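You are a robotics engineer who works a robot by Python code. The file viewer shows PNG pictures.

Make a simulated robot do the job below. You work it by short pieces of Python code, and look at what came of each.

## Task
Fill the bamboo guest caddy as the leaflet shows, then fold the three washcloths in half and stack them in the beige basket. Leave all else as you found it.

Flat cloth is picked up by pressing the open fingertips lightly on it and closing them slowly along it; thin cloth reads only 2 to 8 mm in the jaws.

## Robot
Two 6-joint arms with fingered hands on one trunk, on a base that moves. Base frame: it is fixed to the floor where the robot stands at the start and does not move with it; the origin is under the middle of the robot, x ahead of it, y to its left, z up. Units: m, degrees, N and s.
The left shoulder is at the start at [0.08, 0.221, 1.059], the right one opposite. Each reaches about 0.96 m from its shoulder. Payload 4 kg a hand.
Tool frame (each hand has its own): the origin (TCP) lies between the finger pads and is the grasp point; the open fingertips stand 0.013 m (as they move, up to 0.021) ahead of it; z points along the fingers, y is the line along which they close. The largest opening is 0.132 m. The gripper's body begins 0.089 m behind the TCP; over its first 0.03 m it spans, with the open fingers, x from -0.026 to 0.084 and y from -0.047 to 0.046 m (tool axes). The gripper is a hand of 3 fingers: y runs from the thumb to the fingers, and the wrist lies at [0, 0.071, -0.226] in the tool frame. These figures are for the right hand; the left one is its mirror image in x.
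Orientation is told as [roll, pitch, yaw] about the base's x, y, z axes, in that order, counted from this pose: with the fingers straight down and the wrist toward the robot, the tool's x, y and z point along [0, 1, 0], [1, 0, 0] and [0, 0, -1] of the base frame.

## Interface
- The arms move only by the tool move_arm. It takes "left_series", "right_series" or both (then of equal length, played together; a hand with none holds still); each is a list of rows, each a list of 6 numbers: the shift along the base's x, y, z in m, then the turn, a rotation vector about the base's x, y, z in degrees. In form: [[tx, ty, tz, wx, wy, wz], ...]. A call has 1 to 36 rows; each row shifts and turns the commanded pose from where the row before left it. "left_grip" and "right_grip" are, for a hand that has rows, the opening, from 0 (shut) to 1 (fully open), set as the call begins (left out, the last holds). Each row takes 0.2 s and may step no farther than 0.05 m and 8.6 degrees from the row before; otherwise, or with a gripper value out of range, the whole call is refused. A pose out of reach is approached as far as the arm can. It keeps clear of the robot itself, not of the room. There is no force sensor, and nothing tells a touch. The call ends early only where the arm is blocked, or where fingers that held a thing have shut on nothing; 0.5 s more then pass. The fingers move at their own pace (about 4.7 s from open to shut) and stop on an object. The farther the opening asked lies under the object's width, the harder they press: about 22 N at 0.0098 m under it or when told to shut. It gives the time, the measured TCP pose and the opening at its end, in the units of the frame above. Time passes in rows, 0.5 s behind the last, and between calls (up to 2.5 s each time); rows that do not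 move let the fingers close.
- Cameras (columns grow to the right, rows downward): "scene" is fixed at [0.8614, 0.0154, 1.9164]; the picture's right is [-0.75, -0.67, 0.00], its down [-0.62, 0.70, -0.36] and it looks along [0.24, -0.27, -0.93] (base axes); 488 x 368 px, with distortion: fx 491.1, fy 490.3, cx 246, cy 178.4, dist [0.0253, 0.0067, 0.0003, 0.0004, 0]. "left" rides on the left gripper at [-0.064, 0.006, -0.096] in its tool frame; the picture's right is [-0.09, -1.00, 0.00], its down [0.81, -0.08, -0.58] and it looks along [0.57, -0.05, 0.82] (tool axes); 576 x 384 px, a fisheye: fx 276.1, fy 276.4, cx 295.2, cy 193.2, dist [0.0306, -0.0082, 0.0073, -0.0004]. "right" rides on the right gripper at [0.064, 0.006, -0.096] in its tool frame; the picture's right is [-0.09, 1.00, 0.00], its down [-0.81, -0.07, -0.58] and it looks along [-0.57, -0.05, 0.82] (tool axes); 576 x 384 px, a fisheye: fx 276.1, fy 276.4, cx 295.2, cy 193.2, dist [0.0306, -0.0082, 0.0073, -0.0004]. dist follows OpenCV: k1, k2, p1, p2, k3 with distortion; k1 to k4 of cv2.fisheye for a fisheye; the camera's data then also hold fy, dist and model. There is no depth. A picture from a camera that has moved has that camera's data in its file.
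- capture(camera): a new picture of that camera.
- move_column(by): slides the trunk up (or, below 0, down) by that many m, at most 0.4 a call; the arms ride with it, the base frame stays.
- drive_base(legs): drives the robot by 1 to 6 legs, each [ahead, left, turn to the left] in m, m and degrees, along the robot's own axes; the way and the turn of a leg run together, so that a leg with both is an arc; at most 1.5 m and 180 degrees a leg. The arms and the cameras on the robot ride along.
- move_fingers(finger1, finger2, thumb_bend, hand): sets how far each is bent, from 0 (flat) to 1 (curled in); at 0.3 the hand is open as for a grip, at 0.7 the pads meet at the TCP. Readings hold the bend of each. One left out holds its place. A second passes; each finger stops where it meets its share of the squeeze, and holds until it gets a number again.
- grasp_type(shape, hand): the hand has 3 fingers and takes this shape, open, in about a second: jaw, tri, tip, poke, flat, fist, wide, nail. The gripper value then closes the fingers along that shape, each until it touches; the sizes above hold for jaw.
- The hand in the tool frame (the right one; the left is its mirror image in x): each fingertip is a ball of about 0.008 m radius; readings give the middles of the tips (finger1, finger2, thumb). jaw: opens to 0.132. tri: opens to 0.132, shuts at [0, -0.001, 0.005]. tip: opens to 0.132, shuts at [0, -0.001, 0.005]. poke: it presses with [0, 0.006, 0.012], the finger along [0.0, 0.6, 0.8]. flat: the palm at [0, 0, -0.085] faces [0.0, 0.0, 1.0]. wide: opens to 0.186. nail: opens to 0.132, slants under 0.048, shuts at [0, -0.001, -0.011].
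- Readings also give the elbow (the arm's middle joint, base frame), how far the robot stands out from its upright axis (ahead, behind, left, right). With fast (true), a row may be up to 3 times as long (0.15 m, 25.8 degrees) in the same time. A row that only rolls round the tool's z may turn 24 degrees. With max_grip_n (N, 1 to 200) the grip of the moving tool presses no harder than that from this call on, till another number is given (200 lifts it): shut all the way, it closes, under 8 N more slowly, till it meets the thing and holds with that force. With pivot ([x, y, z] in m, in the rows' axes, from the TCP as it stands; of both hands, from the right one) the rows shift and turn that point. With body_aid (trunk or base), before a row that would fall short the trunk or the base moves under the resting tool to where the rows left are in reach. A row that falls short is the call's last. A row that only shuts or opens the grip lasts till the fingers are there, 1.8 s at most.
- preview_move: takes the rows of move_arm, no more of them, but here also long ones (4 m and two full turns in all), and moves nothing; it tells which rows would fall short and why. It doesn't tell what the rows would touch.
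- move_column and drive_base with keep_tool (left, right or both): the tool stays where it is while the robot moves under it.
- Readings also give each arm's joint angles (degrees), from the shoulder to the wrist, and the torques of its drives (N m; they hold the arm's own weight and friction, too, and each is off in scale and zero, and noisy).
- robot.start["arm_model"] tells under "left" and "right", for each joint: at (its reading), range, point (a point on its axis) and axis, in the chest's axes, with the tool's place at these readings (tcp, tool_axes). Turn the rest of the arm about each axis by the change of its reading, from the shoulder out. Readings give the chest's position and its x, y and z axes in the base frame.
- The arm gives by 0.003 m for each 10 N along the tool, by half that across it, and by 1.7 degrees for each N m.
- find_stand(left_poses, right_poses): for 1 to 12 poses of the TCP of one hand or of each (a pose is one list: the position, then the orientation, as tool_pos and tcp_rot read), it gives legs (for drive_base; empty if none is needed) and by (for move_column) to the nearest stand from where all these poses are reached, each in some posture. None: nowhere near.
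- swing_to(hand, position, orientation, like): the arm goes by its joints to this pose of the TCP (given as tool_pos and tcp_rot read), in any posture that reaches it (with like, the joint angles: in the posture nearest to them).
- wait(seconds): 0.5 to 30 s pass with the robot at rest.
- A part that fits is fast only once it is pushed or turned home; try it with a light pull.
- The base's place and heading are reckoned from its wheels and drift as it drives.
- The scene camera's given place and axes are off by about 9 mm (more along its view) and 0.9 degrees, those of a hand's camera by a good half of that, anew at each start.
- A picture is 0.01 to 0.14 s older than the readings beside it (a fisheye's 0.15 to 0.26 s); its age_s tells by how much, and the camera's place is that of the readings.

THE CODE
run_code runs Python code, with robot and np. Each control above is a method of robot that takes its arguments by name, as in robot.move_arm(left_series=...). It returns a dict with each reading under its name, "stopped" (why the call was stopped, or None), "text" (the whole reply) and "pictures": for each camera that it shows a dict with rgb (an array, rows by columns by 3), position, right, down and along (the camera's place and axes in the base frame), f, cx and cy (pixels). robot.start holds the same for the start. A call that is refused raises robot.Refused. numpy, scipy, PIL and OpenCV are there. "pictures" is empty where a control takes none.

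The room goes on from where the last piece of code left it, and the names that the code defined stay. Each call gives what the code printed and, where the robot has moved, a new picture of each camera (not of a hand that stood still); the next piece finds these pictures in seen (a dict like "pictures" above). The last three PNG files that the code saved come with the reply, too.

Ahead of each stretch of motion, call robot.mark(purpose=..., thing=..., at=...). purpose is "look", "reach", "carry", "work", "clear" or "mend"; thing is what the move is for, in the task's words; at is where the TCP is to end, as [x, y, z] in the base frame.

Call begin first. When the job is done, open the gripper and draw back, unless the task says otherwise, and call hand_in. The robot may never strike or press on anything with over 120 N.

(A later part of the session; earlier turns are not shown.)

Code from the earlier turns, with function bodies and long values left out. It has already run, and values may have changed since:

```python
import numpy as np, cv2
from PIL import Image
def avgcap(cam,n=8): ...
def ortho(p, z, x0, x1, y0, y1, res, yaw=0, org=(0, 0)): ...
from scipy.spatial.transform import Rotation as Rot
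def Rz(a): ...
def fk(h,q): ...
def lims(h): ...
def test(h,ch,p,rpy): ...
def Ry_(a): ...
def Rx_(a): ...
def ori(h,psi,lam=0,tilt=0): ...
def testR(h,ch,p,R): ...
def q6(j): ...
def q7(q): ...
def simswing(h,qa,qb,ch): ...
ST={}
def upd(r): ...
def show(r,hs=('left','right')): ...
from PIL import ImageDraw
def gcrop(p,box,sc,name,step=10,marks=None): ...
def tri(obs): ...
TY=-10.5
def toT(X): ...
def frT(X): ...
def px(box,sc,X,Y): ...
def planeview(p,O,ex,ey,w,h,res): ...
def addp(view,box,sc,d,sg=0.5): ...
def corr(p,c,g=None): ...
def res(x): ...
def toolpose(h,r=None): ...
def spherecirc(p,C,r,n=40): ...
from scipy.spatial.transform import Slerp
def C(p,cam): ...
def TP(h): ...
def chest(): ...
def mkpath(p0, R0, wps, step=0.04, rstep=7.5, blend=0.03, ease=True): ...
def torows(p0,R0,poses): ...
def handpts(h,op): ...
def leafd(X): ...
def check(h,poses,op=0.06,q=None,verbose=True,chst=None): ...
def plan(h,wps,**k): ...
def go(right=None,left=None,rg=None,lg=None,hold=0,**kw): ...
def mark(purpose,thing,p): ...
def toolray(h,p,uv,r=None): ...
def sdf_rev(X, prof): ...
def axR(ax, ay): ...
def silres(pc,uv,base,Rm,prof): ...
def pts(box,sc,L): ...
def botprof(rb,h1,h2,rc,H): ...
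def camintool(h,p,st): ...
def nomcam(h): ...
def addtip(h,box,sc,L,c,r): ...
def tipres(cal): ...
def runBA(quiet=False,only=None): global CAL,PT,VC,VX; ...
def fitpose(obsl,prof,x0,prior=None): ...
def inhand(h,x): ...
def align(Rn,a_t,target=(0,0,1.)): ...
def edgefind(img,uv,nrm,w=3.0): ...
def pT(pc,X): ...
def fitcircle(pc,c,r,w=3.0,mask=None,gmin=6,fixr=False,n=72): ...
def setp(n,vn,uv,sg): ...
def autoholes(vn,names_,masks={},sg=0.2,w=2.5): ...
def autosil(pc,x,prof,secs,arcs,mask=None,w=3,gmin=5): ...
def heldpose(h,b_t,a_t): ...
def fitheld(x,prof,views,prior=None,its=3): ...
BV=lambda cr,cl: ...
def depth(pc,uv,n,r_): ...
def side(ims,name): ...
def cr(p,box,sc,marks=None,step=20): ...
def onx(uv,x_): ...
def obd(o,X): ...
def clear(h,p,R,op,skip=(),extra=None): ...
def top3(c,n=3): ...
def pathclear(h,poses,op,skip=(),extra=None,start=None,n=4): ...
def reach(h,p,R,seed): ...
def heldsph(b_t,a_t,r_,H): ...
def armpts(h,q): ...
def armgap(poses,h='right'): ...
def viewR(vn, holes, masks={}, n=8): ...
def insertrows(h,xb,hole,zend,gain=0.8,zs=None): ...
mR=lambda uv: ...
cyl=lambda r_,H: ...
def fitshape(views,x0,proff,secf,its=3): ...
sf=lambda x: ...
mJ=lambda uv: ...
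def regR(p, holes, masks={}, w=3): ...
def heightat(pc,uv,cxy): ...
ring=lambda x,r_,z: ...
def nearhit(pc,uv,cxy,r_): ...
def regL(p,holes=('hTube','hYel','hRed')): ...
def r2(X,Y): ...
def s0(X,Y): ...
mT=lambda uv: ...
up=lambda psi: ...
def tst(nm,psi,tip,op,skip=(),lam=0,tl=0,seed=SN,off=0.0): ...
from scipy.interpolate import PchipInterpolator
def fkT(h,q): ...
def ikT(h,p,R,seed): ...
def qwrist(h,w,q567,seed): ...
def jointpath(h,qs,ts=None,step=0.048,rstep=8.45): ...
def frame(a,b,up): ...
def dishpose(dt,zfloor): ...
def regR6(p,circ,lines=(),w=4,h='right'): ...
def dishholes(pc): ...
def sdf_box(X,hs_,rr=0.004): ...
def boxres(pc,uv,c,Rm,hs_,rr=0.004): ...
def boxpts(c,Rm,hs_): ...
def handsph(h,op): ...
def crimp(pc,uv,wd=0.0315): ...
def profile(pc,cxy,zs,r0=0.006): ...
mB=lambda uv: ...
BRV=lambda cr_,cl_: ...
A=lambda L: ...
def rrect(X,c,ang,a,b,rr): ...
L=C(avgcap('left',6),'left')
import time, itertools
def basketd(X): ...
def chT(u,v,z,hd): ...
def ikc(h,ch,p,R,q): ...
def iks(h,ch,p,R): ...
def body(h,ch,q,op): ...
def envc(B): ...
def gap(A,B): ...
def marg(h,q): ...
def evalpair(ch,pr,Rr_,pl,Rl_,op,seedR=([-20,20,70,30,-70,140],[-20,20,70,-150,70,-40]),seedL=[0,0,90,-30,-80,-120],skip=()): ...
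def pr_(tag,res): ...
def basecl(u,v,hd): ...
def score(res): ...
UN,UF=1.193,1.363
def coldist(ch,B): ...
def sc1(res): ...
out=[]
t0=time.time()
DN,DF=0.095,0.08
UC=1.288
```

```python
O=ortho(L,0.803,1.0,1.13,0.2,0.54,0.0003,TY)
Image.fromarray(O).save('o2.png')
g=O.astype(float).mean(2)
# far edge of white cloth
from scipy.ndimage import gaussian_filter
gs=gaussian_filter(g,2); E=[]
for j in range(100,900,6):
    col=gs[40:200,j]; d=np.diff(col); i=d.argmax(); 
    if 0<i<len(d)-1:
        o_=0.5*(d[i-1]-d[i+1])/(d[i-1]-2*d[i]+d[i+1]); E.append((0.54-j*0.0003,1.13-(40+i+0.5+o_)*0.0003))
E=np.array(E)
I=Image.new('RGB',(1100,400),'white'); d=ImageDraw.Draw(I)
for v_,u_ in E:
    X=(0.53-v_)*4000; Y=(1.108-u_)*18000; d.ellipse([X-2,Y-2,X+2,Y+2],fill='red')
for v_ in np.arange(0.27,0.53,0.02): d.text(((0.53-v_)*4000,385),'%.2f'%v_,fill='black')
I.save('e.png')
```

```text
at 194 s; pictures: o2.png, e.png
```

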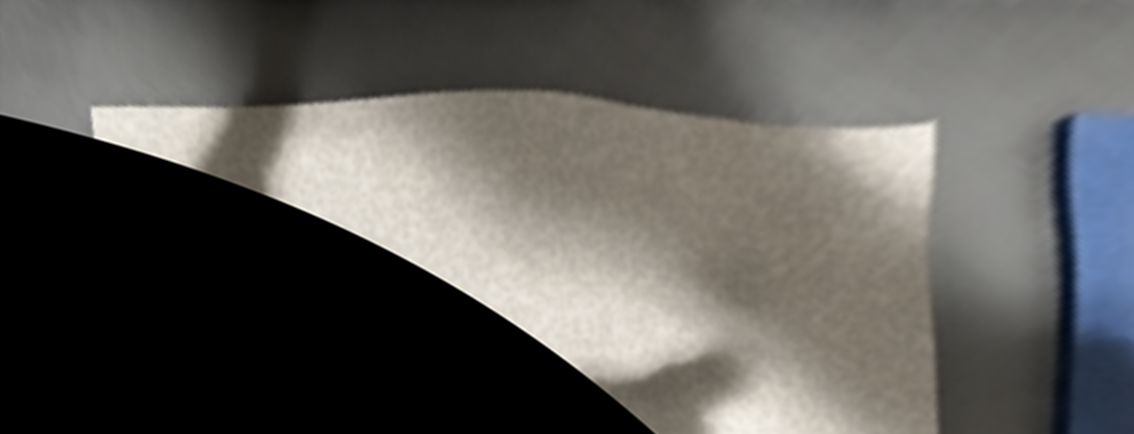

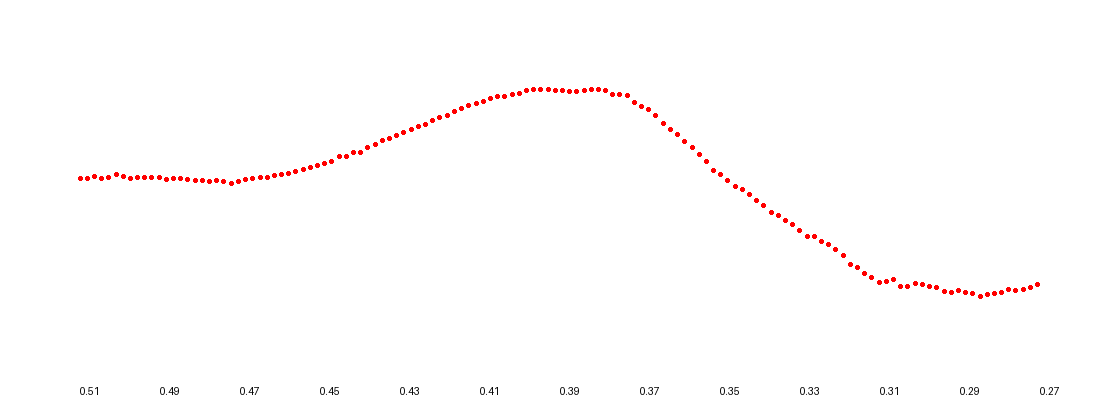

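```python
def clothmask(O,col):
    f=O.astype(float)
    if col=='orange': return (f[...,0]-f[...,2])>55
    if col=='blue': return (f[...,2]-f[...,0])>35
res=0.001
O=ortho(VC['S'],0.803,0.80,1.12,-0.34,0.26,res,TY)
for col in ('orange','blue'):
    m=clothmask(O,col).astype(np.uint8); n,lab,st_,cen=cv2.connectedComponentsWithStats(m); k=1+st_[1:,4].argmax(); m=lab==k
    ii,jj=np.nonzero(m); U=1.12-ii*res; V=0.26-jj*res
    print(col,'centre',U.mean().round(4),V.mean().round(4),'side',np.sqrt(m.sum())*res)
    for dv in(-0.11,-0.09,-0.07,-0.03,0,0.03,0.07,0.09,0.11):
        s_=np.abs(V-V.mean()-dv)<0.003; t_=np.abs(U-U.mean()-dv)<0.003
        print('  d',dv,'u:',U[s_].min().round(3),U[s_].max().round(3),'mid',U[s_].mean().round(4),'| v:',V[t_].min().round(3),V[t_].max().round(3),'mid',V[t_].mean().round(4))
ch0=(toT(chest()[0]),Rz(-TY)@chest()[1]); print(ch0[0])
for lamR in (0,-6):
    pr_('orange',evalpair(ch0,(0.964,-0.26,0.812),ori('right',180,lamR),(0.964,-0.093,0.812),ori('left',180,0),0.06,seedR=([50,-10,100,35,-70,125],),seedL=[-70,10,80,-35,-80,-115]))
    pr_('orange up',evalpair(ch0,(0.964,-0.26,0.97),ori('right',180,lamR),(0.964,-0.093,0.97),ori('left',180,0),0.0,seedR=([50,-10,100,35,-70,125],),seedL=[-70,10,80,-35,-80,-115]))
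```

```text
orange centre 0.9669 -0.1892 side 0.2506511520021402
  d -0.11 u: 0.835 1.086 mid 0.9605 | v: -0.307 -0.058 mid -0.1829
  d -0.09 u: 0.837 1.086 mid 0.9619 | v: -0.308 -0.06 mid -0.1842
  d -0.07 u: 0.84 1.088 mid 0.9638 | v: -0.31 -0.061 mid -0.1853
  d -0.03 u: 0.843 1.094 mid 0.9683 | v: -0.316 -0.062 mid -0.1888
  d 0 u: 0.842 1.097 mid 0.9697 | v: -0.319 -0.063 mid -0.1912
  d 0.03 u: 0.844 1.096 mid 0.9697 | v: -0.319 -0.066 mid -0.1928
  d 0.07 u: 0.846 1.092 mid 0.969 | v: -0.316 -0.069 mid -0.1925
  d 0.09 u: 0.845 1.092 mid 0.9688 | v: -0.316 -0.069 mid -0.1925
  d 0.11 u: 0.843 1.092 mid 0.9675 | v: -0.316 -0.067 mid -0.1911
blue centre 0.9721 0.0968 side 0.2449183537426299
  d -0.11 u: 0.838 1.087 mid 0.9626 | v: -0.017 0.187 mid 0.0836
  d -0.09 u: 0.84 1.087 mid 0.9637 | v: -0.018 0.212 mid 0.0959
  d -0.07 u: 0.843 1.089 mid 0.9657 | v: -0.02 0.227 mid 0.1033
  d -0.03 u: 0.846 1.095 mid 0.9708 | v: -0.026 0.226 mid 0.1002
  d 0 u: 0.846 1.098 mid 0.972 | v: -0.028 0.224 mid 0.0978
  d 0.03 u: 0.847 1.097 mid 0.9722 | v: -0.028 0.221 mid 0.0963
  d 0.07 u: 0.849 1.094 mid 0.9718 | v: -0.026 0.218 mid 0.096
  d 0.09 u: 0.862 1.094 mid 0.9789 | v: -0.025 0.219 mid 0.097
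  d 0.11 u: 0.878 1.093 mid 0.9866 | v: -0.025 0.221 mid 0.0978
[0.6701 0.149  1.4297]
orange er=0.0 el=0.0 qr=[52, -22, 113, 33, -68, 122] ql=[-72, 17, 72, -39, -78, -103] mr=34 ml=35 gap=-0.006 colR=0.033 colL=0.136 R=('wallR', 0.001) L=('holder', 0.126)
orange up er=0.0 el=0.0 qr=[52, -18, 137, 30, -92, 136] ql=[-72, 19, 95, -38, -98, -119] mr=10 ml=17 gap=0.007 colR=0.056 colL=0.096 R=('wallR', 0.001) L=('wallL', 0.151)
orange er=0.0 el=0.0 qr=[48, -25, 115, 29, -61, 122] ql=[-72, 17, 72, -39, -78, -103] mr=32 ml=35 gap=-0.014 colR=0.014 colL=0.136 R=('wallR', 0.012) L=('holder', 0.126)
orange up er=0.0 el=0.0 qr=[48, -21, 139, 25, -86, 135] ql=[-72, 19, 95, -38, -98, -119] mr=8 ml=17 gap=-0.006 colR=0.034 colL=0.096 R=('wallR', 0.012) L=('wallL', 0.151)
at 194 s; pictures: none, as the robot has not moved
```

```python
sR=([50,-10,100,35,-70,125],); sL=[-70,10,80,-35,-80,-115]
for tag,ch in [('S0',ch0),('S0 hi',chT(0.670,0.149,1.52,-0.1)),('a',chT(0.68,0.06,1.43,0)),('b',chT(0.67,0.10,1.43,-12)),('c',chT(0.67,0.147,1.43,-20)),('d',chT(0.67,0.147,1.40,-25))]:
    print(tag,round(basecl(ch[0][0],ch[0][1],np.degrees(np.arctan2(ch[1][1,0],ch[1][0,0]))),3))
    for lamR,lamL,vr in ((0,0,-0.25),(0,8,-0.25),(-5,8,-0.258)):
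        for z in (0.812,0.96):
            r_=evalpair(ch,(0.965,vr,z),ori('right',180,lamR),(0.969,-0.091,z),ori('left',180,lamL),0.06 if z<0.9 else 0,seedR=sR,seedL=sL)[0]
            print('   ',lamR,lamL,z,r_['er'],r_['el'],r_['qr'],r_['ql'],'m',r_['mr'],r_['ml'],'gap',r_['gap'],'col',r_['colR'],r_['R'])
```

```text
S0 0.071
    0 0 0.812 0.0 0.0 [50, -23, 114, 33, -67, 123] [-72, 17, 72, -39, -78, -103] m 33 35 gap -0.003 col 0.025 ('wallR', 0.011)
    0 0 0.96 0.0 0.0 [50, -20, 137, 30, -89, 137] [-72, 19, 94, -38, -97, -118] m 10 18 gap 0.004 col 0.043 ('wallR', 0.011)
    0 8 0.812 0.0 0.0 [50, -23, 114, 33, -67, 123] [-71, 12, 79, -37, -72, -101] m 33 36 gap 0.015 col 0.025 ('wallR', 0.011)
    0 8 0.96 0.0 0.0 [50, -20, 137, 30, -89, 137] [-71, 14, 100, -35, -92, -115] m 10 23 gap 0.024 col 0.043 ('wallR', 0.011)
    -5 8 0.812 0.0 0.0 [48, -24, 115, 30, -62, 122] [-71, 12, 79, -37, -72, -101] m 32 36 gap 0.013 col 0.016 ('wallR', 0.012)
    -5 8 0.96 0.0 0.0 [48, -21, 138, 26, -85, 135] [-71, 14, 100, -35, -92, -115] m 9 23 gap 0.021 col 0.033 ('wallR', 0.012)
S0 hi 0.071
    0 0 0.812 0.0 0.0 [50, -20, 96, 37, -55, 113] [-72, 22, 49, -43, -64, -91] m 46 35 gap 0.003 col 0.042 ('wallR', 0.011)
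    0 0 0.96 0.0 0.0 [50, -23, 124, 31, -75, 128] [-72, 16, 83, -38, -85, -109] m 23 30 gap -0.003 col 0.025 ('wallR', 0.011)
    0 8 0.812 0.0 0.0 [50, -20, 96, 37, -55, 113] [-71, 16, 58, -42, -59, -89] m 46 36 gap 0.025 col 0.042 ('wallR', 0.011)
    0 8 0.96 0.0 0.0 [50, -23, 124, 31, -75, 128] [-71, 11, 89, -35, -80, -106] m 23 35 gap 0.014 col 0.025 ('wallR', 0.011)
    -5 8 0.812 0.0 0.0 [49, -21, 97, 35, -50, 113] [-71, 16, 58, -42, -59, -89] m 45 36 gap 0.022 col 0.034 ('wallR', 0.012)
    -5 8 0.96 0.0 0.0 [48, -25, 124, 28, -70, 127] [-71, 11, 89, -35, -80, -106] m 23 35 gap 0.012 col 0.015 ('wallR', 0.012)
a 0.084
    0 0 0.812 0.0 0.0 [33, -34, 120, 26, -54, 138] [-69, 2, 90, -38, -79, -108] m 27 36 gap 0.027 col -0.04 ('wallR', 0.011)
    0 0 0.96 0.0 0.0 [33, -32, 144, 21, -78, 149] [-69, 6, 111, -37, -99, -123] m 3 16 gap 0.028 col -0.035 ('wallR', 0.011)
    0 8 0.812 0.0 0.0 [33, -34, 120, 26, -54, 138] [-68, -2, 95, -35, -72, -105] m 27 39 gap 0.053 col -0.04 ('wallR', 0.011)
    0 8 0.96 0.0 0.0 [33, -32, 144, 21, -78, 149] [-68, 2, 116, -33, -93, -119] m 3 22 gap 0.054 col -0.035 ('wallR', 0.011)
    -5 8 0.812 0.0 0.0 [30, -34, 120, 20, -50, 141] [-68, -2, 95, -35, -72, -105] m 27 39 gap 0.049 col -0.034 ('wallR', 0.012)
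    -5 8 0.96 0.0 0.0 [30, -33, 145, 16, -74, 149] [-68, 2, 116, -33, -93, -119] m 2 22 gap 0.05 col -0.031 ('wallR', 0.012)
b 0.113
    0 0 0.812 0.0 0.0 [19, -24, 114, 23, -57, 142] [-63, 4, 89, -39, -83, -104] m 30 32 gap 0.029 col 0.027 ('wallR', 0.011)
    0 0 0.96 0.0 0.0 [19, -20, 137, 20, -82, 152] [-63, 7, 110, -39, -102, -119] m 10 13 gap 0.033 col 0.043 ('wallR', 0.011)
    0 8 0.812 0.0 0.0 [19, -24, 114, 23, -57, 142] [-62, -1, 94, -37, -76, -100] m 30 39 gap 0.055 col 0.027 ('wallR', 0.011)
    0 8 0.96 0.0 0.0 [19, -20, 137, 20, -82, 152] [-61, 3, 115, -36, -96, -115] m 10 19 gap 0.058 col 0.043 ('wallR', 0.011)
    -5 8 0.812 0.0 0.0 [17, -24, 115, 18, -54, 144] [-62, -1, 94, -37, -76, -100] m 28 39 gap 0.05 col 0.027 ('wallR', 0.012)
    -5 8 0.96 0.0 0.0 [17, -21, 138, 15, -79, 152] [-61, 3, 115, -36, -96, -115] m 9 19 gap 0.052 col 0.041 ('wallR', 0.012)
c 0.083
    0 0 0.812 0.0 0.0 [16, -16, 108, 25, -61, 138] [-59, 7, 85, -39, -85, -100] m 34 30 gap 0.022 col 0.072 ('wallR', 0.011)
    0 0 0.96 0.0 0.0 [16, -12, 130, 22, -85, 149] [-59, 10, 106, -40, -103, -115] m 17 12 gap 0.027 col 0.094 ('wallR', 0.011)
    0 8 0.812 0.0 0.0 [16, -16, 108, 25, -61, 138] [-58, 2, 90, -38, -79, -96] m 34 36 gap 0.047 col 0.072 ('wallR', 0.011)
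    0 8 0.96 0.0 0.0 [16, -12, 130, 22, -85, 149] [-58, 6, 111, -38, -98, -111] m 17 17 gap 0.052 col 0.094 ('wallR', 0.011)
    -5 8 0.812 0.0 0.0 [14, -17, 109, 21, -57, 139] [-58, 2, 90, -38, -79, -96] m 33 36 gap 0.041 col 0.068 ('wallR', 0.012)
    -5 8 0.96 0.0 0.0 [14, -13, 131, 18, -82, 148] [-58, 6, 111, -38, -98, -111] m 16 17 gap 0.045 col 0.088 ('wallR', 0.012)
d 0.072
    0 0 0.812 0.0 0.0 [9, -13, 111, 23, -65, 143] [-56, 4, 93, -39, -90, -102] m 29 25 gap 0.025 col 0.09 ('wallR', 0.011)
    0 0 0.96 0.0 0.0 [9, -7, 131, 21, -90, 153] [-56, 10, 112, -42, -109, -118] m 16 6 gap 0.032 col 0.124 ('wallR', 0.011)
    0 8 0.812 0.0 0.0 [9, -13, 111, 23, -65, 143] [-55, 0, 98, -38, -84, -98] m 29 31 gap 0.051 col 0.09 ('wallR', 0.011)
    0 8 0.96 0.0 0.0 [9, -7, 131, 21, -90, 153] [-55, 5, 117, -39, -103, -113] m 16 12 gap 0.058 col 0.124 ('wallR', 0.011)
    -5 8 0.812 0.0 0.0 [7, -14, 112, 19, -62, 143] [-55, 0, 98, -38, -84, -98] m 29 31 gap 0.044 col 0.086 ('wallR', 0.012)
    -5 8 0.96 0.0 0.0 [7, -8, 132, 16, -87, 151] [-55, 5, 117, -39, -103, -113] m 15 12 gap 0.051 col 0.118 ('wallR', 0.012)
at 194 s; pictures: none, as the robot has not moved
```

```python
def chnow(): return (toT(chest()[0]),Rz(-TY)@chest()[1])
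def qnow(h): return q6(ST[h+'_joint angles'])
def dual(pr,pl,opr,opl,ch=None,qr=None,ql=None,skip=(),verbose=True,extra=None):
    ch=ch or chnow(); qr=qnow('right') if qr is None else qr; ql=qnow('left') if ql is None else ql
    n=max(len(pr),len(pl)); w={}; g=(9,0); mm={'right':(999,),'left':(999,)}; er=0; dq=0; col=9
    for i in range(n):
        Bs={}
        for h,ps,op in(('right',pr,opr),('left',pl,opl)):
            q0=qr if h=='right' else ql
            if len(ps):
                p_,R_=ps[min(i,len(ps)-1)]; q,e=ikc(h,ch,p_,R_,q0); er=max(er,e); dq=max(dq,np.abs(q-q0).max())
            else: q=q0
            if h=='right': qr=q
            else: ql=q
            B,W=body(h,ch,q,op); Bs[h]=B; L_=lims(h); m=np.minimum(q-L_[:,0],L_[:,1]-q)
            if m.min()<mm[h][0]: mm[h]=(round(m.min()),'j',int(m.argmin()),'row',i)
            e_=envc(B); e_['table']=(B[:,2]-B[:,3])[B[:,0]>0.78].min()-0.7985; col=min(col,coldist(ch,B))
            for k,v in e_.items():
                if k not in skip and v<w.get((h[0],k),(9,))[0]: w[(h[0],k)]=(round(float(v),3),i)
        gg=gap(Bs['right'],Bs['left'])
        if gg<g[0]: g=(round(float(gg),3),i)
    if verbose: print(n,'rows err %.4f dq %.1f col %.3f'%(er,dq,col),'gap',g,'marg',mm,'\n   near',sorted(w.items(),key=lambda x:x[1])[:6],'\n   q',qr.round(0),ql.round(0))
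    return qr,ql
ch0=chnow(); chO=(ch0[0],Rz(-22)@ch0[1])
qR1,e1=ikc('right',chO,(0.965,-0.21,0.97),ori('right',180),[10,-12,130,22,-85,149])
qL1,e2=ikc('left',chO,(0.969,-0.035,0.97),ori('left',180,5),[-59,10,106,-40,-103,-115])
print(qR1.round(),qL1.round(),e1,e2,fkT('right',qR1)[0],fkT('left',qL1)[0])
q0=qnow('right')
for qm in ([-25,22,98,-15,-95,0],[-22,18,105,-12,-85,10],[-20,15,105,-10,-80,20]):
    pr=jointpath('right',[q0,qm,qR1],step=0.049,rstep=8.55)
    print(len(pr),np.array([p[0] for p in pr])[::4].round(2).tolist())
```

```text
[  6. -13. 133.  18. -84. 156.] [ -56.   -1.  121.  -39. -102. -115.] 1.00630979790462e-05 0.00011029637786064959 [ 1.078  -0.0734  0.97  ] [1.0161 0.0905 0.97  ]
38 [[1.18, 0.3, 1.02], [1.25, 0.3, 1.03], [1.31, 0.27, 1.05], [1.35, 0.21, 1.07], [1.38, 0.12, 1.09], [1.36, 0.03, 1.07], [1.31, -0.05, 1.04], [1.24, -0.09, 1.01], [1.16, -0.1, 0.98], [1.09, -0.08, 0.97]]
38 [[1.18, 0.3, 1.02], [1.26, 0.31, 1.04], [1.32, 0.28, 1.08], [1.37, 0.22, 1.12], [1.38, 0.13, 1.13], [1.36, 0.03, 1.12], [1.32, -0.05, 1.08], [1.24, -0.09, 1.03], [1.16, -0.1, 0.99], [1.09, -0.08, 0.97]]
38 [[1.18, 0.3, 1.02], [1.26, 0.31, 1.03], [1.32, 0.28, 1.07], [1.37, 0.22, 1.1], [1.38, 0.13, 1.12], [1.37, 0.03, 1.1], [1.32, -0.05, 1.06], [1.25, -0.09, 1.02], [1.17, -0.1, 0.98], [1.09, -0.08, 0.97]]
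at 194 s; pictures: none, as the robot has not moved
```

```python
qR1,e1=ikc('right',chO,(0.975,-0.18,0.975),ori('right',208),[10,-12,130,22,-85,125])
qL1,e2=ikc('left',chO,(0.969,0.02,0.96),ori('left',188,8),[-59,10,106,-40,-103,-115])
print(qR1.round(),qL1.round(),e1,e2)
best=None
for qm in ([-22,-5,120,-12,-100,5],[-18,0,120,-8,-105,10],[-20,-8,125,-10,-100,0],[-15,-5,122,-8,-108,10]):
    pr=jointpath('right',[q0,qm,qR1],step=0.049,rstep=8.55)
    print(len(pr),np.array([p[0] for p in pr])[::4].round(2).tolist())
    pL1,RL1,_=fkT('left',qL1); pl0,Rl0=TP('left')
    sl=Slerp([0,1],Rot.from_matrix(np.array([Rl0,RL1]))); n=len(pr); pl=[]
    for i in range(1,n+1):
        s_=np.clip((i-14)/(n-14),0,1); s_=s_*s_*(3-2*s_); p_=pl0*(1-s_)+pL1*s_; p_[0]-=0.06*np.sin(np.pi*s_); pl.append((p_,sl(s_).as_matrix()))
    dual(pr,pl,0.06,0.1)
```

```text
[  5. -10. 131.  32. -95. 136.] [ -54.  -10.  128.  -40. -102. -108.] 5.610541183944603e-07 5.623180467493497e-06
35 [[1.17, 0.29, 1.01], [1.18, 0.24, 0.96], [1.19, 0.17, 0.96], [1.2, 0.1, 0.97], [1.21, 0.04, 0.99], [1.2, -0.02, 1.0], [1.17, -0.06, 0.99], [1.13, -0.07, 0.98], [1.09, -0.06, 0.97]]
35 rows err 0.0002 dq 7.7 col 0.033 gap (0.101, 0) marg {'right': (8, 'j', 4, 'row', 0), 'left': (7, 'j', 2, 'row', 22)} 
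   near [(('l', 'wallL'), (-0.02, 24)), (('r', 'rb2'), (-0.01, 2)), (('r', 'yb2'), (-0.009, 5)), (('r', 'tubeA'), (0.032, 5)), (('r', 'pink'), (0.041, 6)), (('r', 'tum'), (0.044, 12))] 
   q [  5. -10. 131.  32. -95. 136.] [ -54.  -10.  128.  -40. -102. -108.]
35 [[1.17, 0.3, 1.01], [1.2, 0.25, 0.99], [1.22, 0.19, 0.99], [1.24, 0.11, 1.0], [1.23, 0.04, 1.01], [1.21, -0.03, 1.01], [1.17, -0.07, 0.99], [1.13, -0.08, 0.98], [1.09, -0.06, 0.97]]
35 rows err 0.0002 dq 7.7 col 0.033 gap (0.102, 0) marg {'right': (8, 'j', 4, 'row', 0), 'left': (7, 'j', 2, 'row', 22)} 
   near [(('l', 'wallL'), (-0.02, 24)), (('r', 'rb2'), (-0.0, 3)), (('r', 'yb2'), (0.002, 5)), (('l', 'basket'), (0.059, 13)), (('r', 'pink'), (0.062, 7)), (('r', 'tubeA'), (0.067, 5))] 
   q [  5. -10. 131.  32. -95. 136.] [ -54.  -10.  128.  -40. -102. -108.]
35 [[1.17, 0.29, 1.01], [1.18, 0.22, 0.97], [1.18, 0.15, 0.96], [1.18, 0.09, 0.98], [1.19, 0.03, 1.0], [1.19, -0.03, 1.01], [1.17, -0.07, 1.0], [1.13, -0.08, 0.98], [1.09, -0.06, 0.97]]
35 rows err 0.0002 dq 7.7 col 0.033 gap (0.102, 0) marg {'right': (8, 'j', 4, 'row', 0), 'left': (7, 'j', 2, 'row', 22)} 
   near [(('l', 'wallL'), (-0.02, 24)), (('r', 'yb2'), (-0.016, 4)), (('r', 'rb2'), (-0.009, 2)), (('r', 'tubeA'), (0.035, 4)), (('r', 'tubeB'), (0.051, 4)), (('r', 'pink'), (0.051, 5))] 
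   q [  5. -10. 131.  32. -95. 136.] [ -54.  -10.  128.  -40. -102. -108.]
34 [[1.17, 0.29, 1.01], [1.19, 0.22, 0.97], [1.2, 0.14, 0.96], [1.2, 0.07, 0.97], [1.19, -0.0, 0.98], [1.17, -0.06, 0.98], [1.14, -0.09, 0.98], [1.11, -0.09, 0.97], [1.08, -0.05, 0.97]]
34 rows err 0.0002 dq 8.2 col 0.033 gap (0.103, 0) marg {'right': (7, 'j', 4, 'row', 16), 'left': (7, 'j', 2, 'row', 22)} 
   near [(('l', 'wallL'), (-0.02, 23)), (('r', 'yb2'), (-0.01, 4)), (('r', 'rb2'), (-0.004, 2)), (('r', 'tum'), (0.042, 10)), (('r', 'tubeA'), (0.048, 4)), (('r', 'pink'), (0.048, 5))] 
   q [  5. -10. 131.  32. -95. 136.] [ -54.  -10.  128.  -40. -102. -108.]
at 194 s; pictures: none, as the robot has not moved
```

```python
def pos3(h,ch,p,q):
    q=np.array(q,float); pc=ch[1].T@(np.array(p)-ch[0])
    for _ in range(30):
        t,R,pts,axs=fk(h,q); e=pc-t
        if np.linalg.norm(e)<1e-4: break
        J=np.cross(axs[:3],t-pts[:3]).T; q[:3]+=np.clip(np.degrees(np.linalg.solve(J.T@J+1e-5*np.eye(3),J.T@e)),-10,10)
    return q,ch[1]@fk(h,q)[1]
def hybrid(h,pts,ws,ts,step=0.049,rstep=8.55,N=None,ch=None,q0=None):
    ch=ch or chnow(); fp=PchipInterpolator(ts,np.array(pts)); fw=PchipInterpolator(ts,np.array(ws)); tt=np.linspace(0,1,240); q=qnow(h) if q0 is None else q0; P=[]; Q=[]
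    for t in tt:
        q,R=pos3(h,ch,fp(t),np.r_[q[:3],fw(t)]); P.append((fp(t),R)); Q.append(q)
    ds=[max(np.linalg.norm(b[0]-a[0])/step,np.degrees(Rot.from_matrix(b[1]@a[1].T).magnitude())/rstep) for a,b in zip(P[:-1],P[1:])]
    cs=np.r_[0,np.cumsum(ds)]; N=N or int(np.ceil(cs[-1]+0.9)); w=np.ones(N); w[0]=w[-1]=0.55; ss=np.cumsum(w)/w.sum()*cs[-1]; out=[]
    for s_ in ss:
        t=np.interp(s_,cs,tt); q,R=pos3(h,ch,fp(t),np.r_[Q[int(t*239)][:3],fw(t)]); out.append((fp(t),R))
    return out
pR0=TP('right')[0]; pR1=fkT('right',qR1)[0]
pr=hybrid('right',[pR0,(1.19,0.21,1.045),(1.20,0.07,1.04),pR1],[q0[3:],(-30,-105,-60),(-8,-103,12),qR1[3:]],[0,0.2,0.5,1])
n=len(pr); print(n)
qL1,e2=ikc('left',chO,(0.985,0.0,0.96),ori('left',188,8),[-59,10,106,-40,-103,-115])
ql0=qnow('left'); pl=[]
for i in range(1,n+1):
    s_=np.clip((i-12)/(n-12),0,1); s_=s_*s_*(3-2*s_); pl.append(fkT('left',ql0*(1-s_)+qL1*s_)[:2])
off=TP('left')[0]-fkT('left',ql0)[0]; offR=TP('left')[1]@fkT('left',ql0)[1].T; print(off)
pl=[(p_+off,offR@R_) for p_,R_ in pl]
print(np.array([p[0] for p in pl])[12::3].round(2).tolist())
dual(pr,pl,0.06,0.11)
rr=np.array(torows(*TP('right'),pr)); print(np.linalg.norm(rr[:,3:],axis=1).max(),np.linalg.norm(rr[:,:3],axis=1).max())
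pv=robot.preview_move(right_series=rr.tolist(),left_series=torows(*TP('left'),pl)); print(pv['text'])
```

```text
35
[ 0.0022 -0.0003 -0.0013]
[[1.05, 0.37, 0.92], [1.06, 0.36, 0.91], [1.07, 0.33, 0.91], [1.07, 0.29, 0.92], [1.06, 0.24, 0.92], [1.05, 0.19, 0.94], [1.03, 0.15, 0.95], [1.02, 0.13, 0.96]]
35 rows err 0.0002 dq 7.9 col 0.033 gap (0.09, 30) marg {'right': (8, 'j', 4, 'row', 0), 'left': (14, 'j', 4, 'row', 33)} 
   near [(('r', 'yb2'), (0.026, 0)), (('r', 'rb2'), (0.027, 0)), (('l', 'rb2'), (0.027, 22)), (('l', 'yb2'), (0.04, 24)), (('l', 'basket'), (0.045, 18)), (('l', 'tubeA'), (0.055, 25))] 
   q [  5. -10. 131.  32. -95. 136.] [ -52.   -6.  124.  -39. -101. -109.]
8.45787939300981 0.016476801874150213
every row is in reach
left fingertips at the last pose, as now bent (base frame): [[0.952, -0.075, 0.952], [0.96, -0.097, 0.955], [1.097, -0.036, 0.954]]
right fingertips at the last pose, as now bent (base frame): [[1.032, -0.268, 0.97], [1.017, -0.249, 0.97], [1.076, -0.216, 0.971]]
at 194 s; pictures: scene
```

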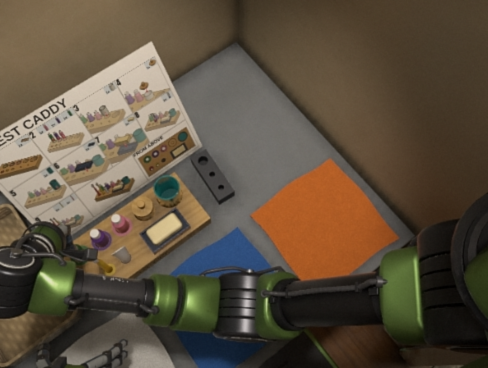

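```python
pl2=[]
for i,(p_,R_) in enumerate(pl):
    s_=np.clip((i+1-12)/(n-12),0,1); pl2.append((p_+np.array([-0.022,0,0.012])*np.sin(np.pi*s_)**2,R_))
dual(pr,pl2,0.06,0.07)
mark('reach','orange washcloth',(0.965,-0.25,0.812))
r=go(right=pr,left=pl2,rg=0.06/0.132,lg=0.06/0.132)
print(r['stands out'],r['chest position'])
# sweep of the coming base turn
for a in (0,-8,-15,-22,-24):
    c_=chnow(); c_=(c_[0],Rz(a)@c_[1]); o=[]
    for h in('right','left'):
        B,W=body(h,c_,qnow(h),0.06); e=envc(B); k=min(e,key=e.get); o.append((k,round(float(e[k]),3)))
    print(a,o)
```

```text
35 rows err 0.0002 dq 7.9 col 0.033 gap (0.091, 31) marg {'right': (8, 'j', 4, 'row', 0), 'left': (14, 'j', 2, 'row', 18)} 
   near [(('r', 'yb2'), (0.026, 0)), (('r', 'rb2'), (0.027, 0)), (('l', 'rb2'), (0.062, 23)), (('l', 'wallL'), (0.063, 23)), (('l', 'basket'), (0.065, 12)), (('l', 'yb2'), (0.071, 25))] 
   q [  5. -10. 131.  32. -95. 136.] [ -52.   -6.  124.  -39. -101. -109.]
t 202.5 stopped None
  right [ 1.0756 -0.0427  0.9758] err mm [-0.4 -0.9  0.8] deg 0.10 open 0.0597 q [4.5, -10.1, 0.0, 131.9, 31.7, -95.0, 135.9]
  left [1.0193 0.1276 0.9581] err mm [-0.8 -0.9 -0.6] deg 0.53 open 0.0602 q [-51.8, -6.3, 0.0, 124.8, -38.9, -101.0, -109.4]
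[0.48, 0.29, 0.32, 0.3] [0.6853, 0.0224, 1.4297]
0 [('caddy', 0.134), ('wallL', 0.105)]
-8 [('wallR', 0.146), ('wallL', 0.118)]
-15 [('wallR', 0.109), ('wallL', 0.132)]
-22 [('wallR', 0.077), ('wallL', 0.15)]
-24 [('wallR', 0.068), ('wallL', 0.155)]
at 202 s; pictures: scene, right, left
```

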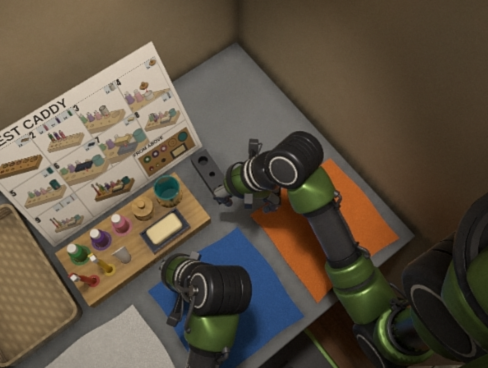

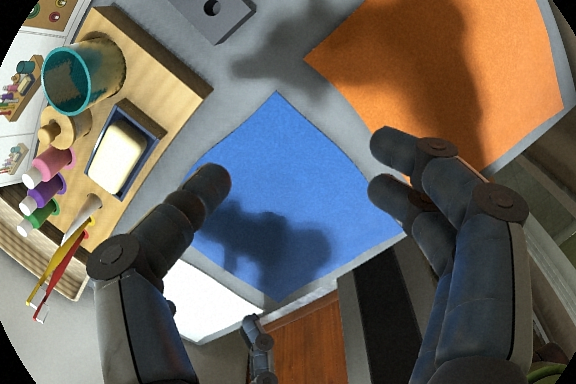

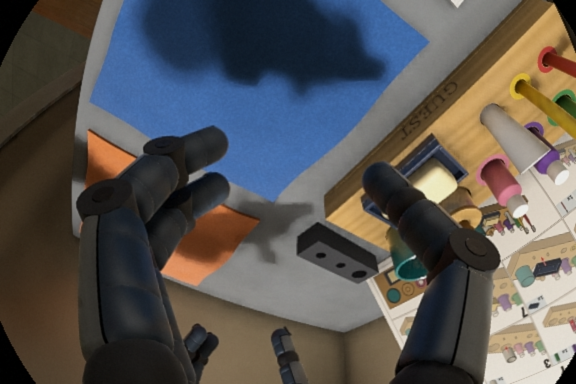

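```python
REF={'R':C(avgcap('right',6),'right'),'L':C(avgcap('left',6),'left')}
S=dict(VC['S']); S['rgb']=avgcap('scene',8)['rgb']; REF['S']=S
r=upd(robot.drive_base(legs=[[0,0,-22]])); show(r); print(TP('right')[0],TP('left')[0],chnow()[0])
```

```text
t 204.2 stopped None
left [0.9682, -0.1842, 0.958] [7.7, -0.4, 176.7] open 0.0602 q [-51.8, -6.3, 0.0, 124.8, -38.9, -101.0, -109.4]
right [0.9228, -0.3575, 0.9758] [0.0, -0.1, -162.9] open 0.0597 q [4.5, -10.1, 0.0, 132.0, 31.7, -95.0, 135.9]
base [0.6826, 0.0212, -32.9] chest [0.6853, 0.0221, 1.4297] out [0.48, 0.29, 0.32, 0.3]
[ 0.9725 -0.1833  0.9758] [ 0.9856 -0.0047  0.958 ] [0.6698 0.1466 1.4297]
at 204 s; pictures: scene, right, left
```

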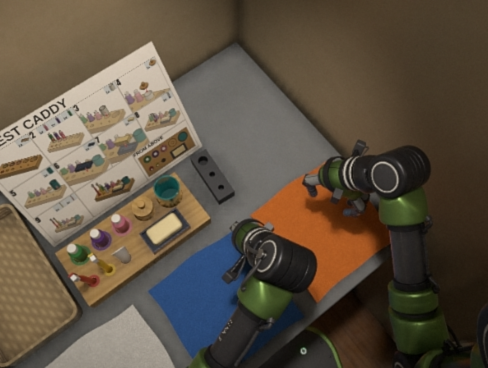

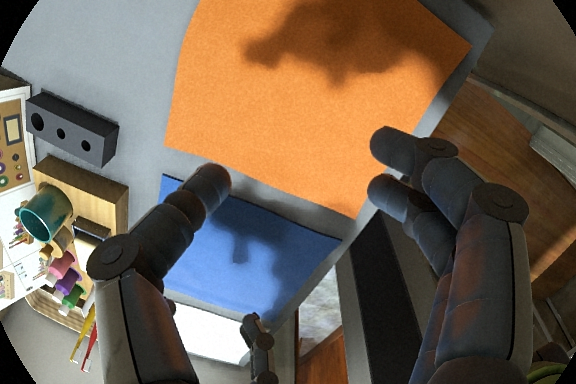

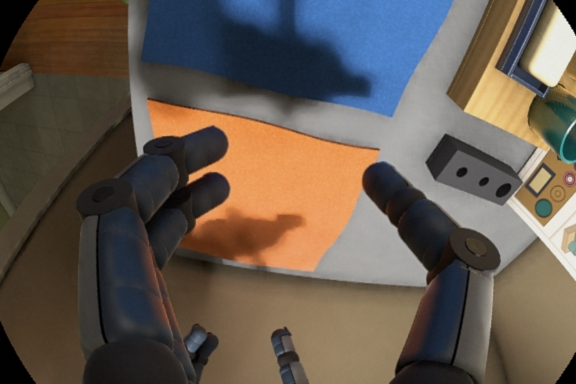

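```python
cR1=C(avgcap('right',6),'right'); cL1=C(avgcap('left',6),'left')
def grid(O,u1,v1,res,st=0.05):
    I=Image.fromarray(O); d=ImageDraw.Draw(I); H,W=O.shape[:2]
    for u_ in np.arange(np.floor(u1/st)*st,u1-H*res,-st):
        y=(u1-u_)/res; d.line([(0,y),(10,y)],fill=(255,255,0)); d.text((12,y-5),'%.2f'%u_,fill=(255,255,0))
    for v_ in np.arange(np.floor(v1/st)*st,v1-W*res,-st):
        x=(v1-v_)/res; d.line([(x,0),(x,10)],fill=(255,255,0)); d.text((x-12,11),'%.2f'%v_,fill=(255,255,0))
    return np.array(I)
box=(0.80,1.32,-0.37,0.08); res=0.0008
Os=ortho(VC['S'],0.803,*box,res,TY)
cont=[]
for col in('orange','blue'):
    cs,_=cv2.findContours(clothmask(Os,col).astype(np.uint8),cv2.RETR_EXTERNAL,cv2.CHAIN_APPROX_NONE); cont.append(max(cs,key=len))
ims=[]
for c_ in(cR1,cL1):
    O=ortho(c_,0.803,*box,res,TY).copy(); cv2.drawContours(O,cont,-1,(0,255,0),1); ims.append(grid(O,box[1],box[3],res))
side(ims,'o.png')
```

```text
at 204 s; pictures: o.png
```

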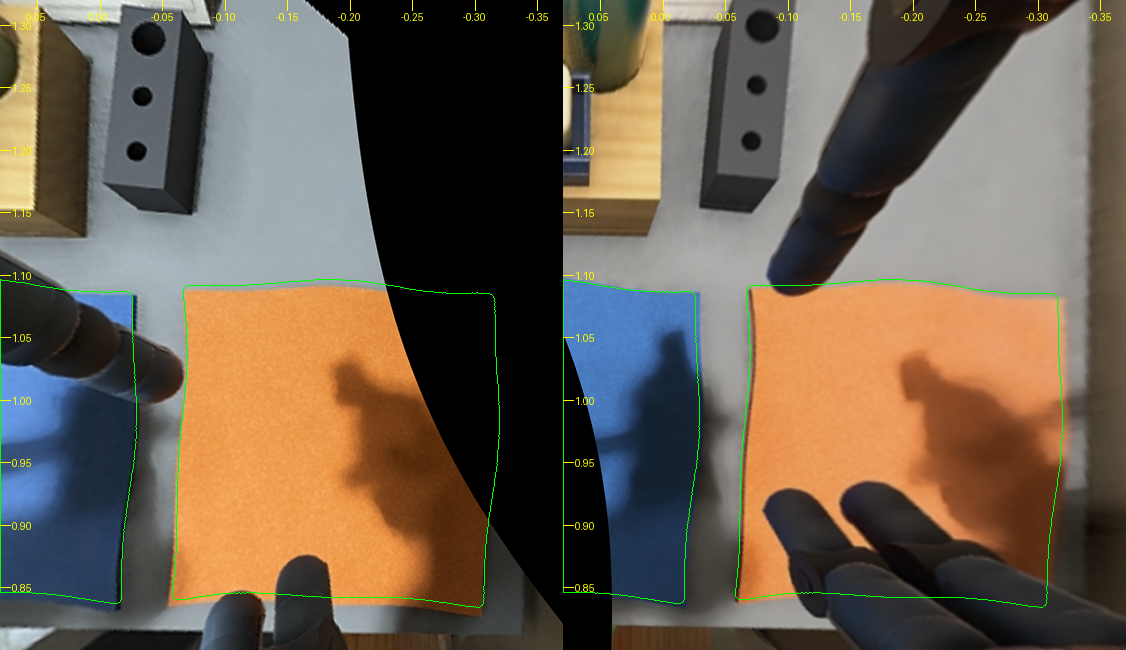

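```python
PR=np.array([0.9617,-0.250,0.8125]); PL=np.array([0.9655,-0.091,0.8125])
RR=ori('right',178.5,-3); RL=ori('left',178.5,4)
def two(wr,wl,step=0.04,rstep=7.5,blend=0.03,tail=()):
    # both hands along waypoint lists with the same number of rows
    a=plan('right',wr,step=step,rstep=rstep,blend=blend); b=plan('left',wl,step=step,rstep=rstep,blend=blend)
    while len(a)!=len(b):
        if len(a)<len(b):
            f=1.0
            while len(a)<len(b): f*=0.98; a=plan('right',wr,step=step*f,rstep=rstep*f,blend=blend)
        else:
            f=1.0
            while len(b)<len(a): f*=0.98; b=plan('left',wl,step=step*f,rstep=rstep*f,blend=blend)
    return a,b
up=np.array([0,0,1.0])
a,b=two([(PR+up*0.05,RR),(PR+up*0.008,RR)],[(PL+up*0.05,RL),(PL+up*0.008,RL)],step=0.035)
a+=[(PR+up*0.003,RR),(PR,RR)]; b+=[(PL+up*0.003,RL),(PL,RL)]
dual(a,b,0.06,0.06)
pv=robot.preview_move(right_series=torows(*TP('right'),a),left_series=torows(*TP('left'),b)); print(pv['text'])
```

```text
9 rows err 0.0000 dq 7.5 col 0.074 gap (0.03, 5) marg {'right': (17, 'j', 2, 'row', 0), 'left': (15, 'j', 4, 'row', 0)} 
   near [(('r', 'table'), (0.0, 8)), (('l', 'table'), (0.0, 8)), (('r', 'wallR'), (0.016, 5)), (('l', 'holder'), (0.124, 8)), (('l', 'caddy'), (0.145, 2)), (('l', 'wallL'), (0.155, 0))] 
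   q [ 10. -16. 108.  21. -58. 142.] [-58.   3.  90. -39. -82. -98.]
every row is in reach
left fingertips at the last pose, as now bent (base frame): [[0.898, -0.246, 0.807], [0.893, -0.269, 0.808], [0.972, -0.274, 0.808]]
right fingertips at the last pose, as now bent (base frame): [[0.86, -0.425, 0.808], [0.865, -0.402, 0.807], [0.938, -0.429, 0.808]]
at 204 s; pictures: scene
```

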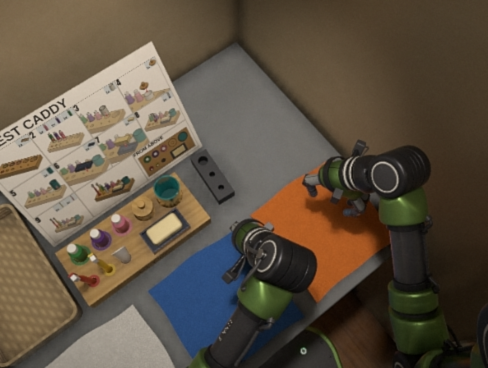

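```python
mark('reach','orange washcloth',PR)
r=go(right=a,left=b)
for h in('right','left'):
    p,R=TP(h); print(h,(p+np.array(r[h+'_fingertips'])@R.T).round(4).tolist(),r[h+'_joint torques'])
```

```text
t 206.6 stopped None
  right [ 0.9615 -0.2501  0.8147] err mm [-0.2 -0.1  2.2] deg 0.14 open 0.0599 q [10.1, -16.0, 0.0, 109.2, 20.4, -58.2, 142.6]
  left [ 0.9647 -0.091   0.8163] err mm [-0.8 -0.   3.8] deg 0.10 open 0.0602 q [-57.8, 2.8, 0.0, 90.9, -38.7, -82.7, -98.4]
right [[0.9226, -0.2611, 0.8108], [0.9232, -0.2376, 0.8094], [1.0008, -0.2515, 0.8107]] [-0.02, 0.83, 0.1, 7.09, 0.19, 0.04, 0.13]
left [[0.928, -0.079, 0.8109], [0.9271, -0.1027, 0.8116], [1.0046, -0.0923, 0.8122]] [-2.2, 6.53, -1.13, 6.12, 0.22, 0.56, 0.11]
at 207 s; pictures: scene, right, left
```

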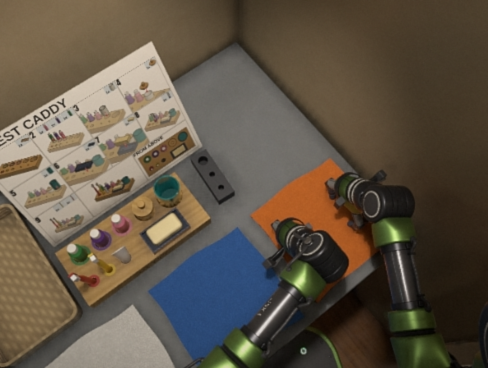

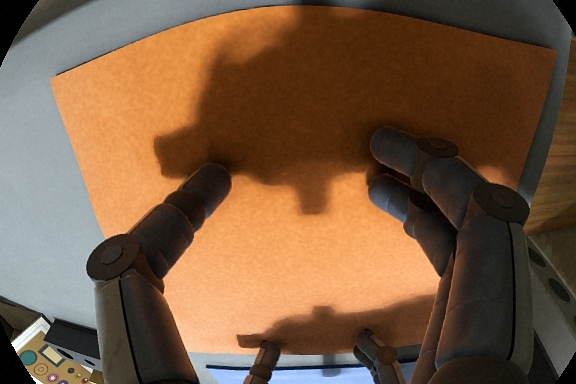

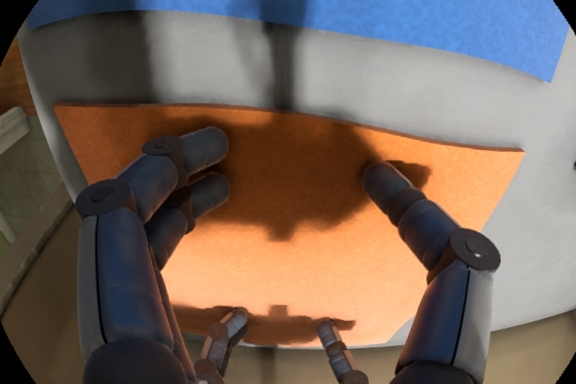

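```python
mark('work','orange washcloth',PR)
Z=[0.0]*6
r=upd(robot.move_arm(right_series=[Z]*12,left_series=[[0,0,0.0012,0,0,0]]+[Z]*11,right_grip=0,left_grip=0,max_grip_n=15)); show(r)
for h in('right','left'):
    p,R=TP(h); print(h,p.round(4),r[h+'_fingertips'],r[h+'_bend'])
```

```text
t 209.7 stopped None
left [0.9315, -0.2652, 0.8166] [4.0, -0.1, 168.1] open 0.0192 q [-57.7, 2.8, 0.0, 91.0, -38.6, -82.7, -98.5]
right [0.8994, -0.4208, 0.8146] [2.9, 0.0, 167.9] open 0.012 q [10.1, -16.0, 0.0, 109.2, 20.4, -58.2, 142.6]
base [0.6826, 0.0213, -32.9] chest [0.6837, 0.0228, 1.4297] out [0.48, 0.29, 0.32, 0.34]
right [ 0.961  -0.2499  0.8146] [[0.0126, 0.0137, 0.0069], [-0.0121, 0.0323, 0.0047], [0.0005, -0.0036, 0.003]] [0.67, 0.55, 0.7]
left [ 0.9642 -0.091   0.8166] [[-0.0125, 0.036, 0.0051], [0.0126, 0.0019, 0.0057], [-0.0003, -0.015, 0.0032]] [0.53, 0.72, 0.66]
at 210 s; pictures: scene, right, left
```

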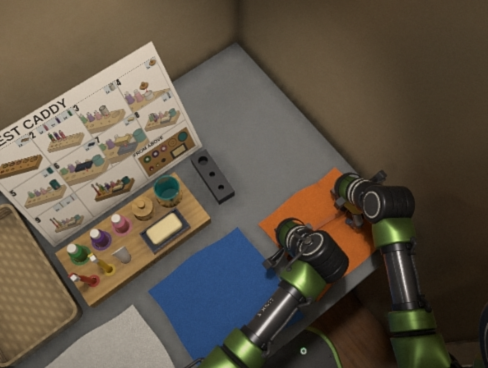

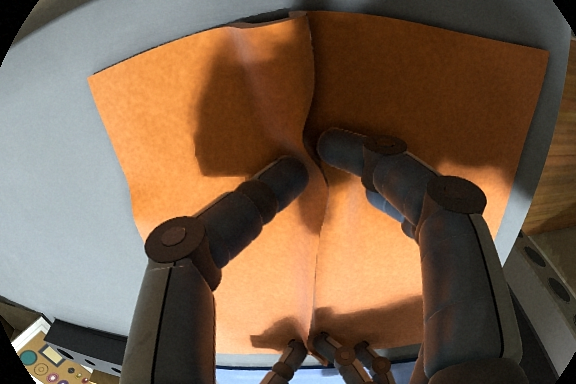

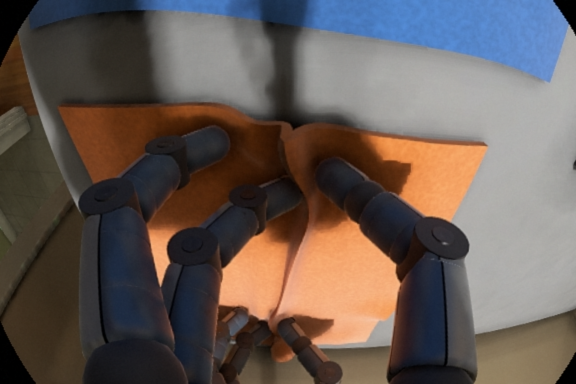

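```python
cR2=C(avgcap('right',6),'right'); cL2=C(avgcap('left',6),'left')
side([cr(cR2,(200,0,440,384),3),cr(cL2,(170,90,410,384),3)],'c.png')
box=(0.80,1.12,-0.35,-0.03); res=0.0006
Os=ortho(VC['S'],0.803,*box,res,TY)
cs,_=cv2.findContours(clothmask(Os,'orange').astype(np.uint8),cv2.RETR_EXTERNAL,cv2.CHAIN_APPROX_NONE); cont=[max(cs,key=len)]
ims=[]
for c_ in(cR2,cL2):
    O=ortho(c_,0.803,*box,res,TY).copy(); cv2.drawContours(O,cont,-1,(0,255,0),1); ims.append(grid(O,box[1],box[3],res,0.02))
side(ims,'o.png')
```

```text
at 210 s; pictures: c.png, o.png
```

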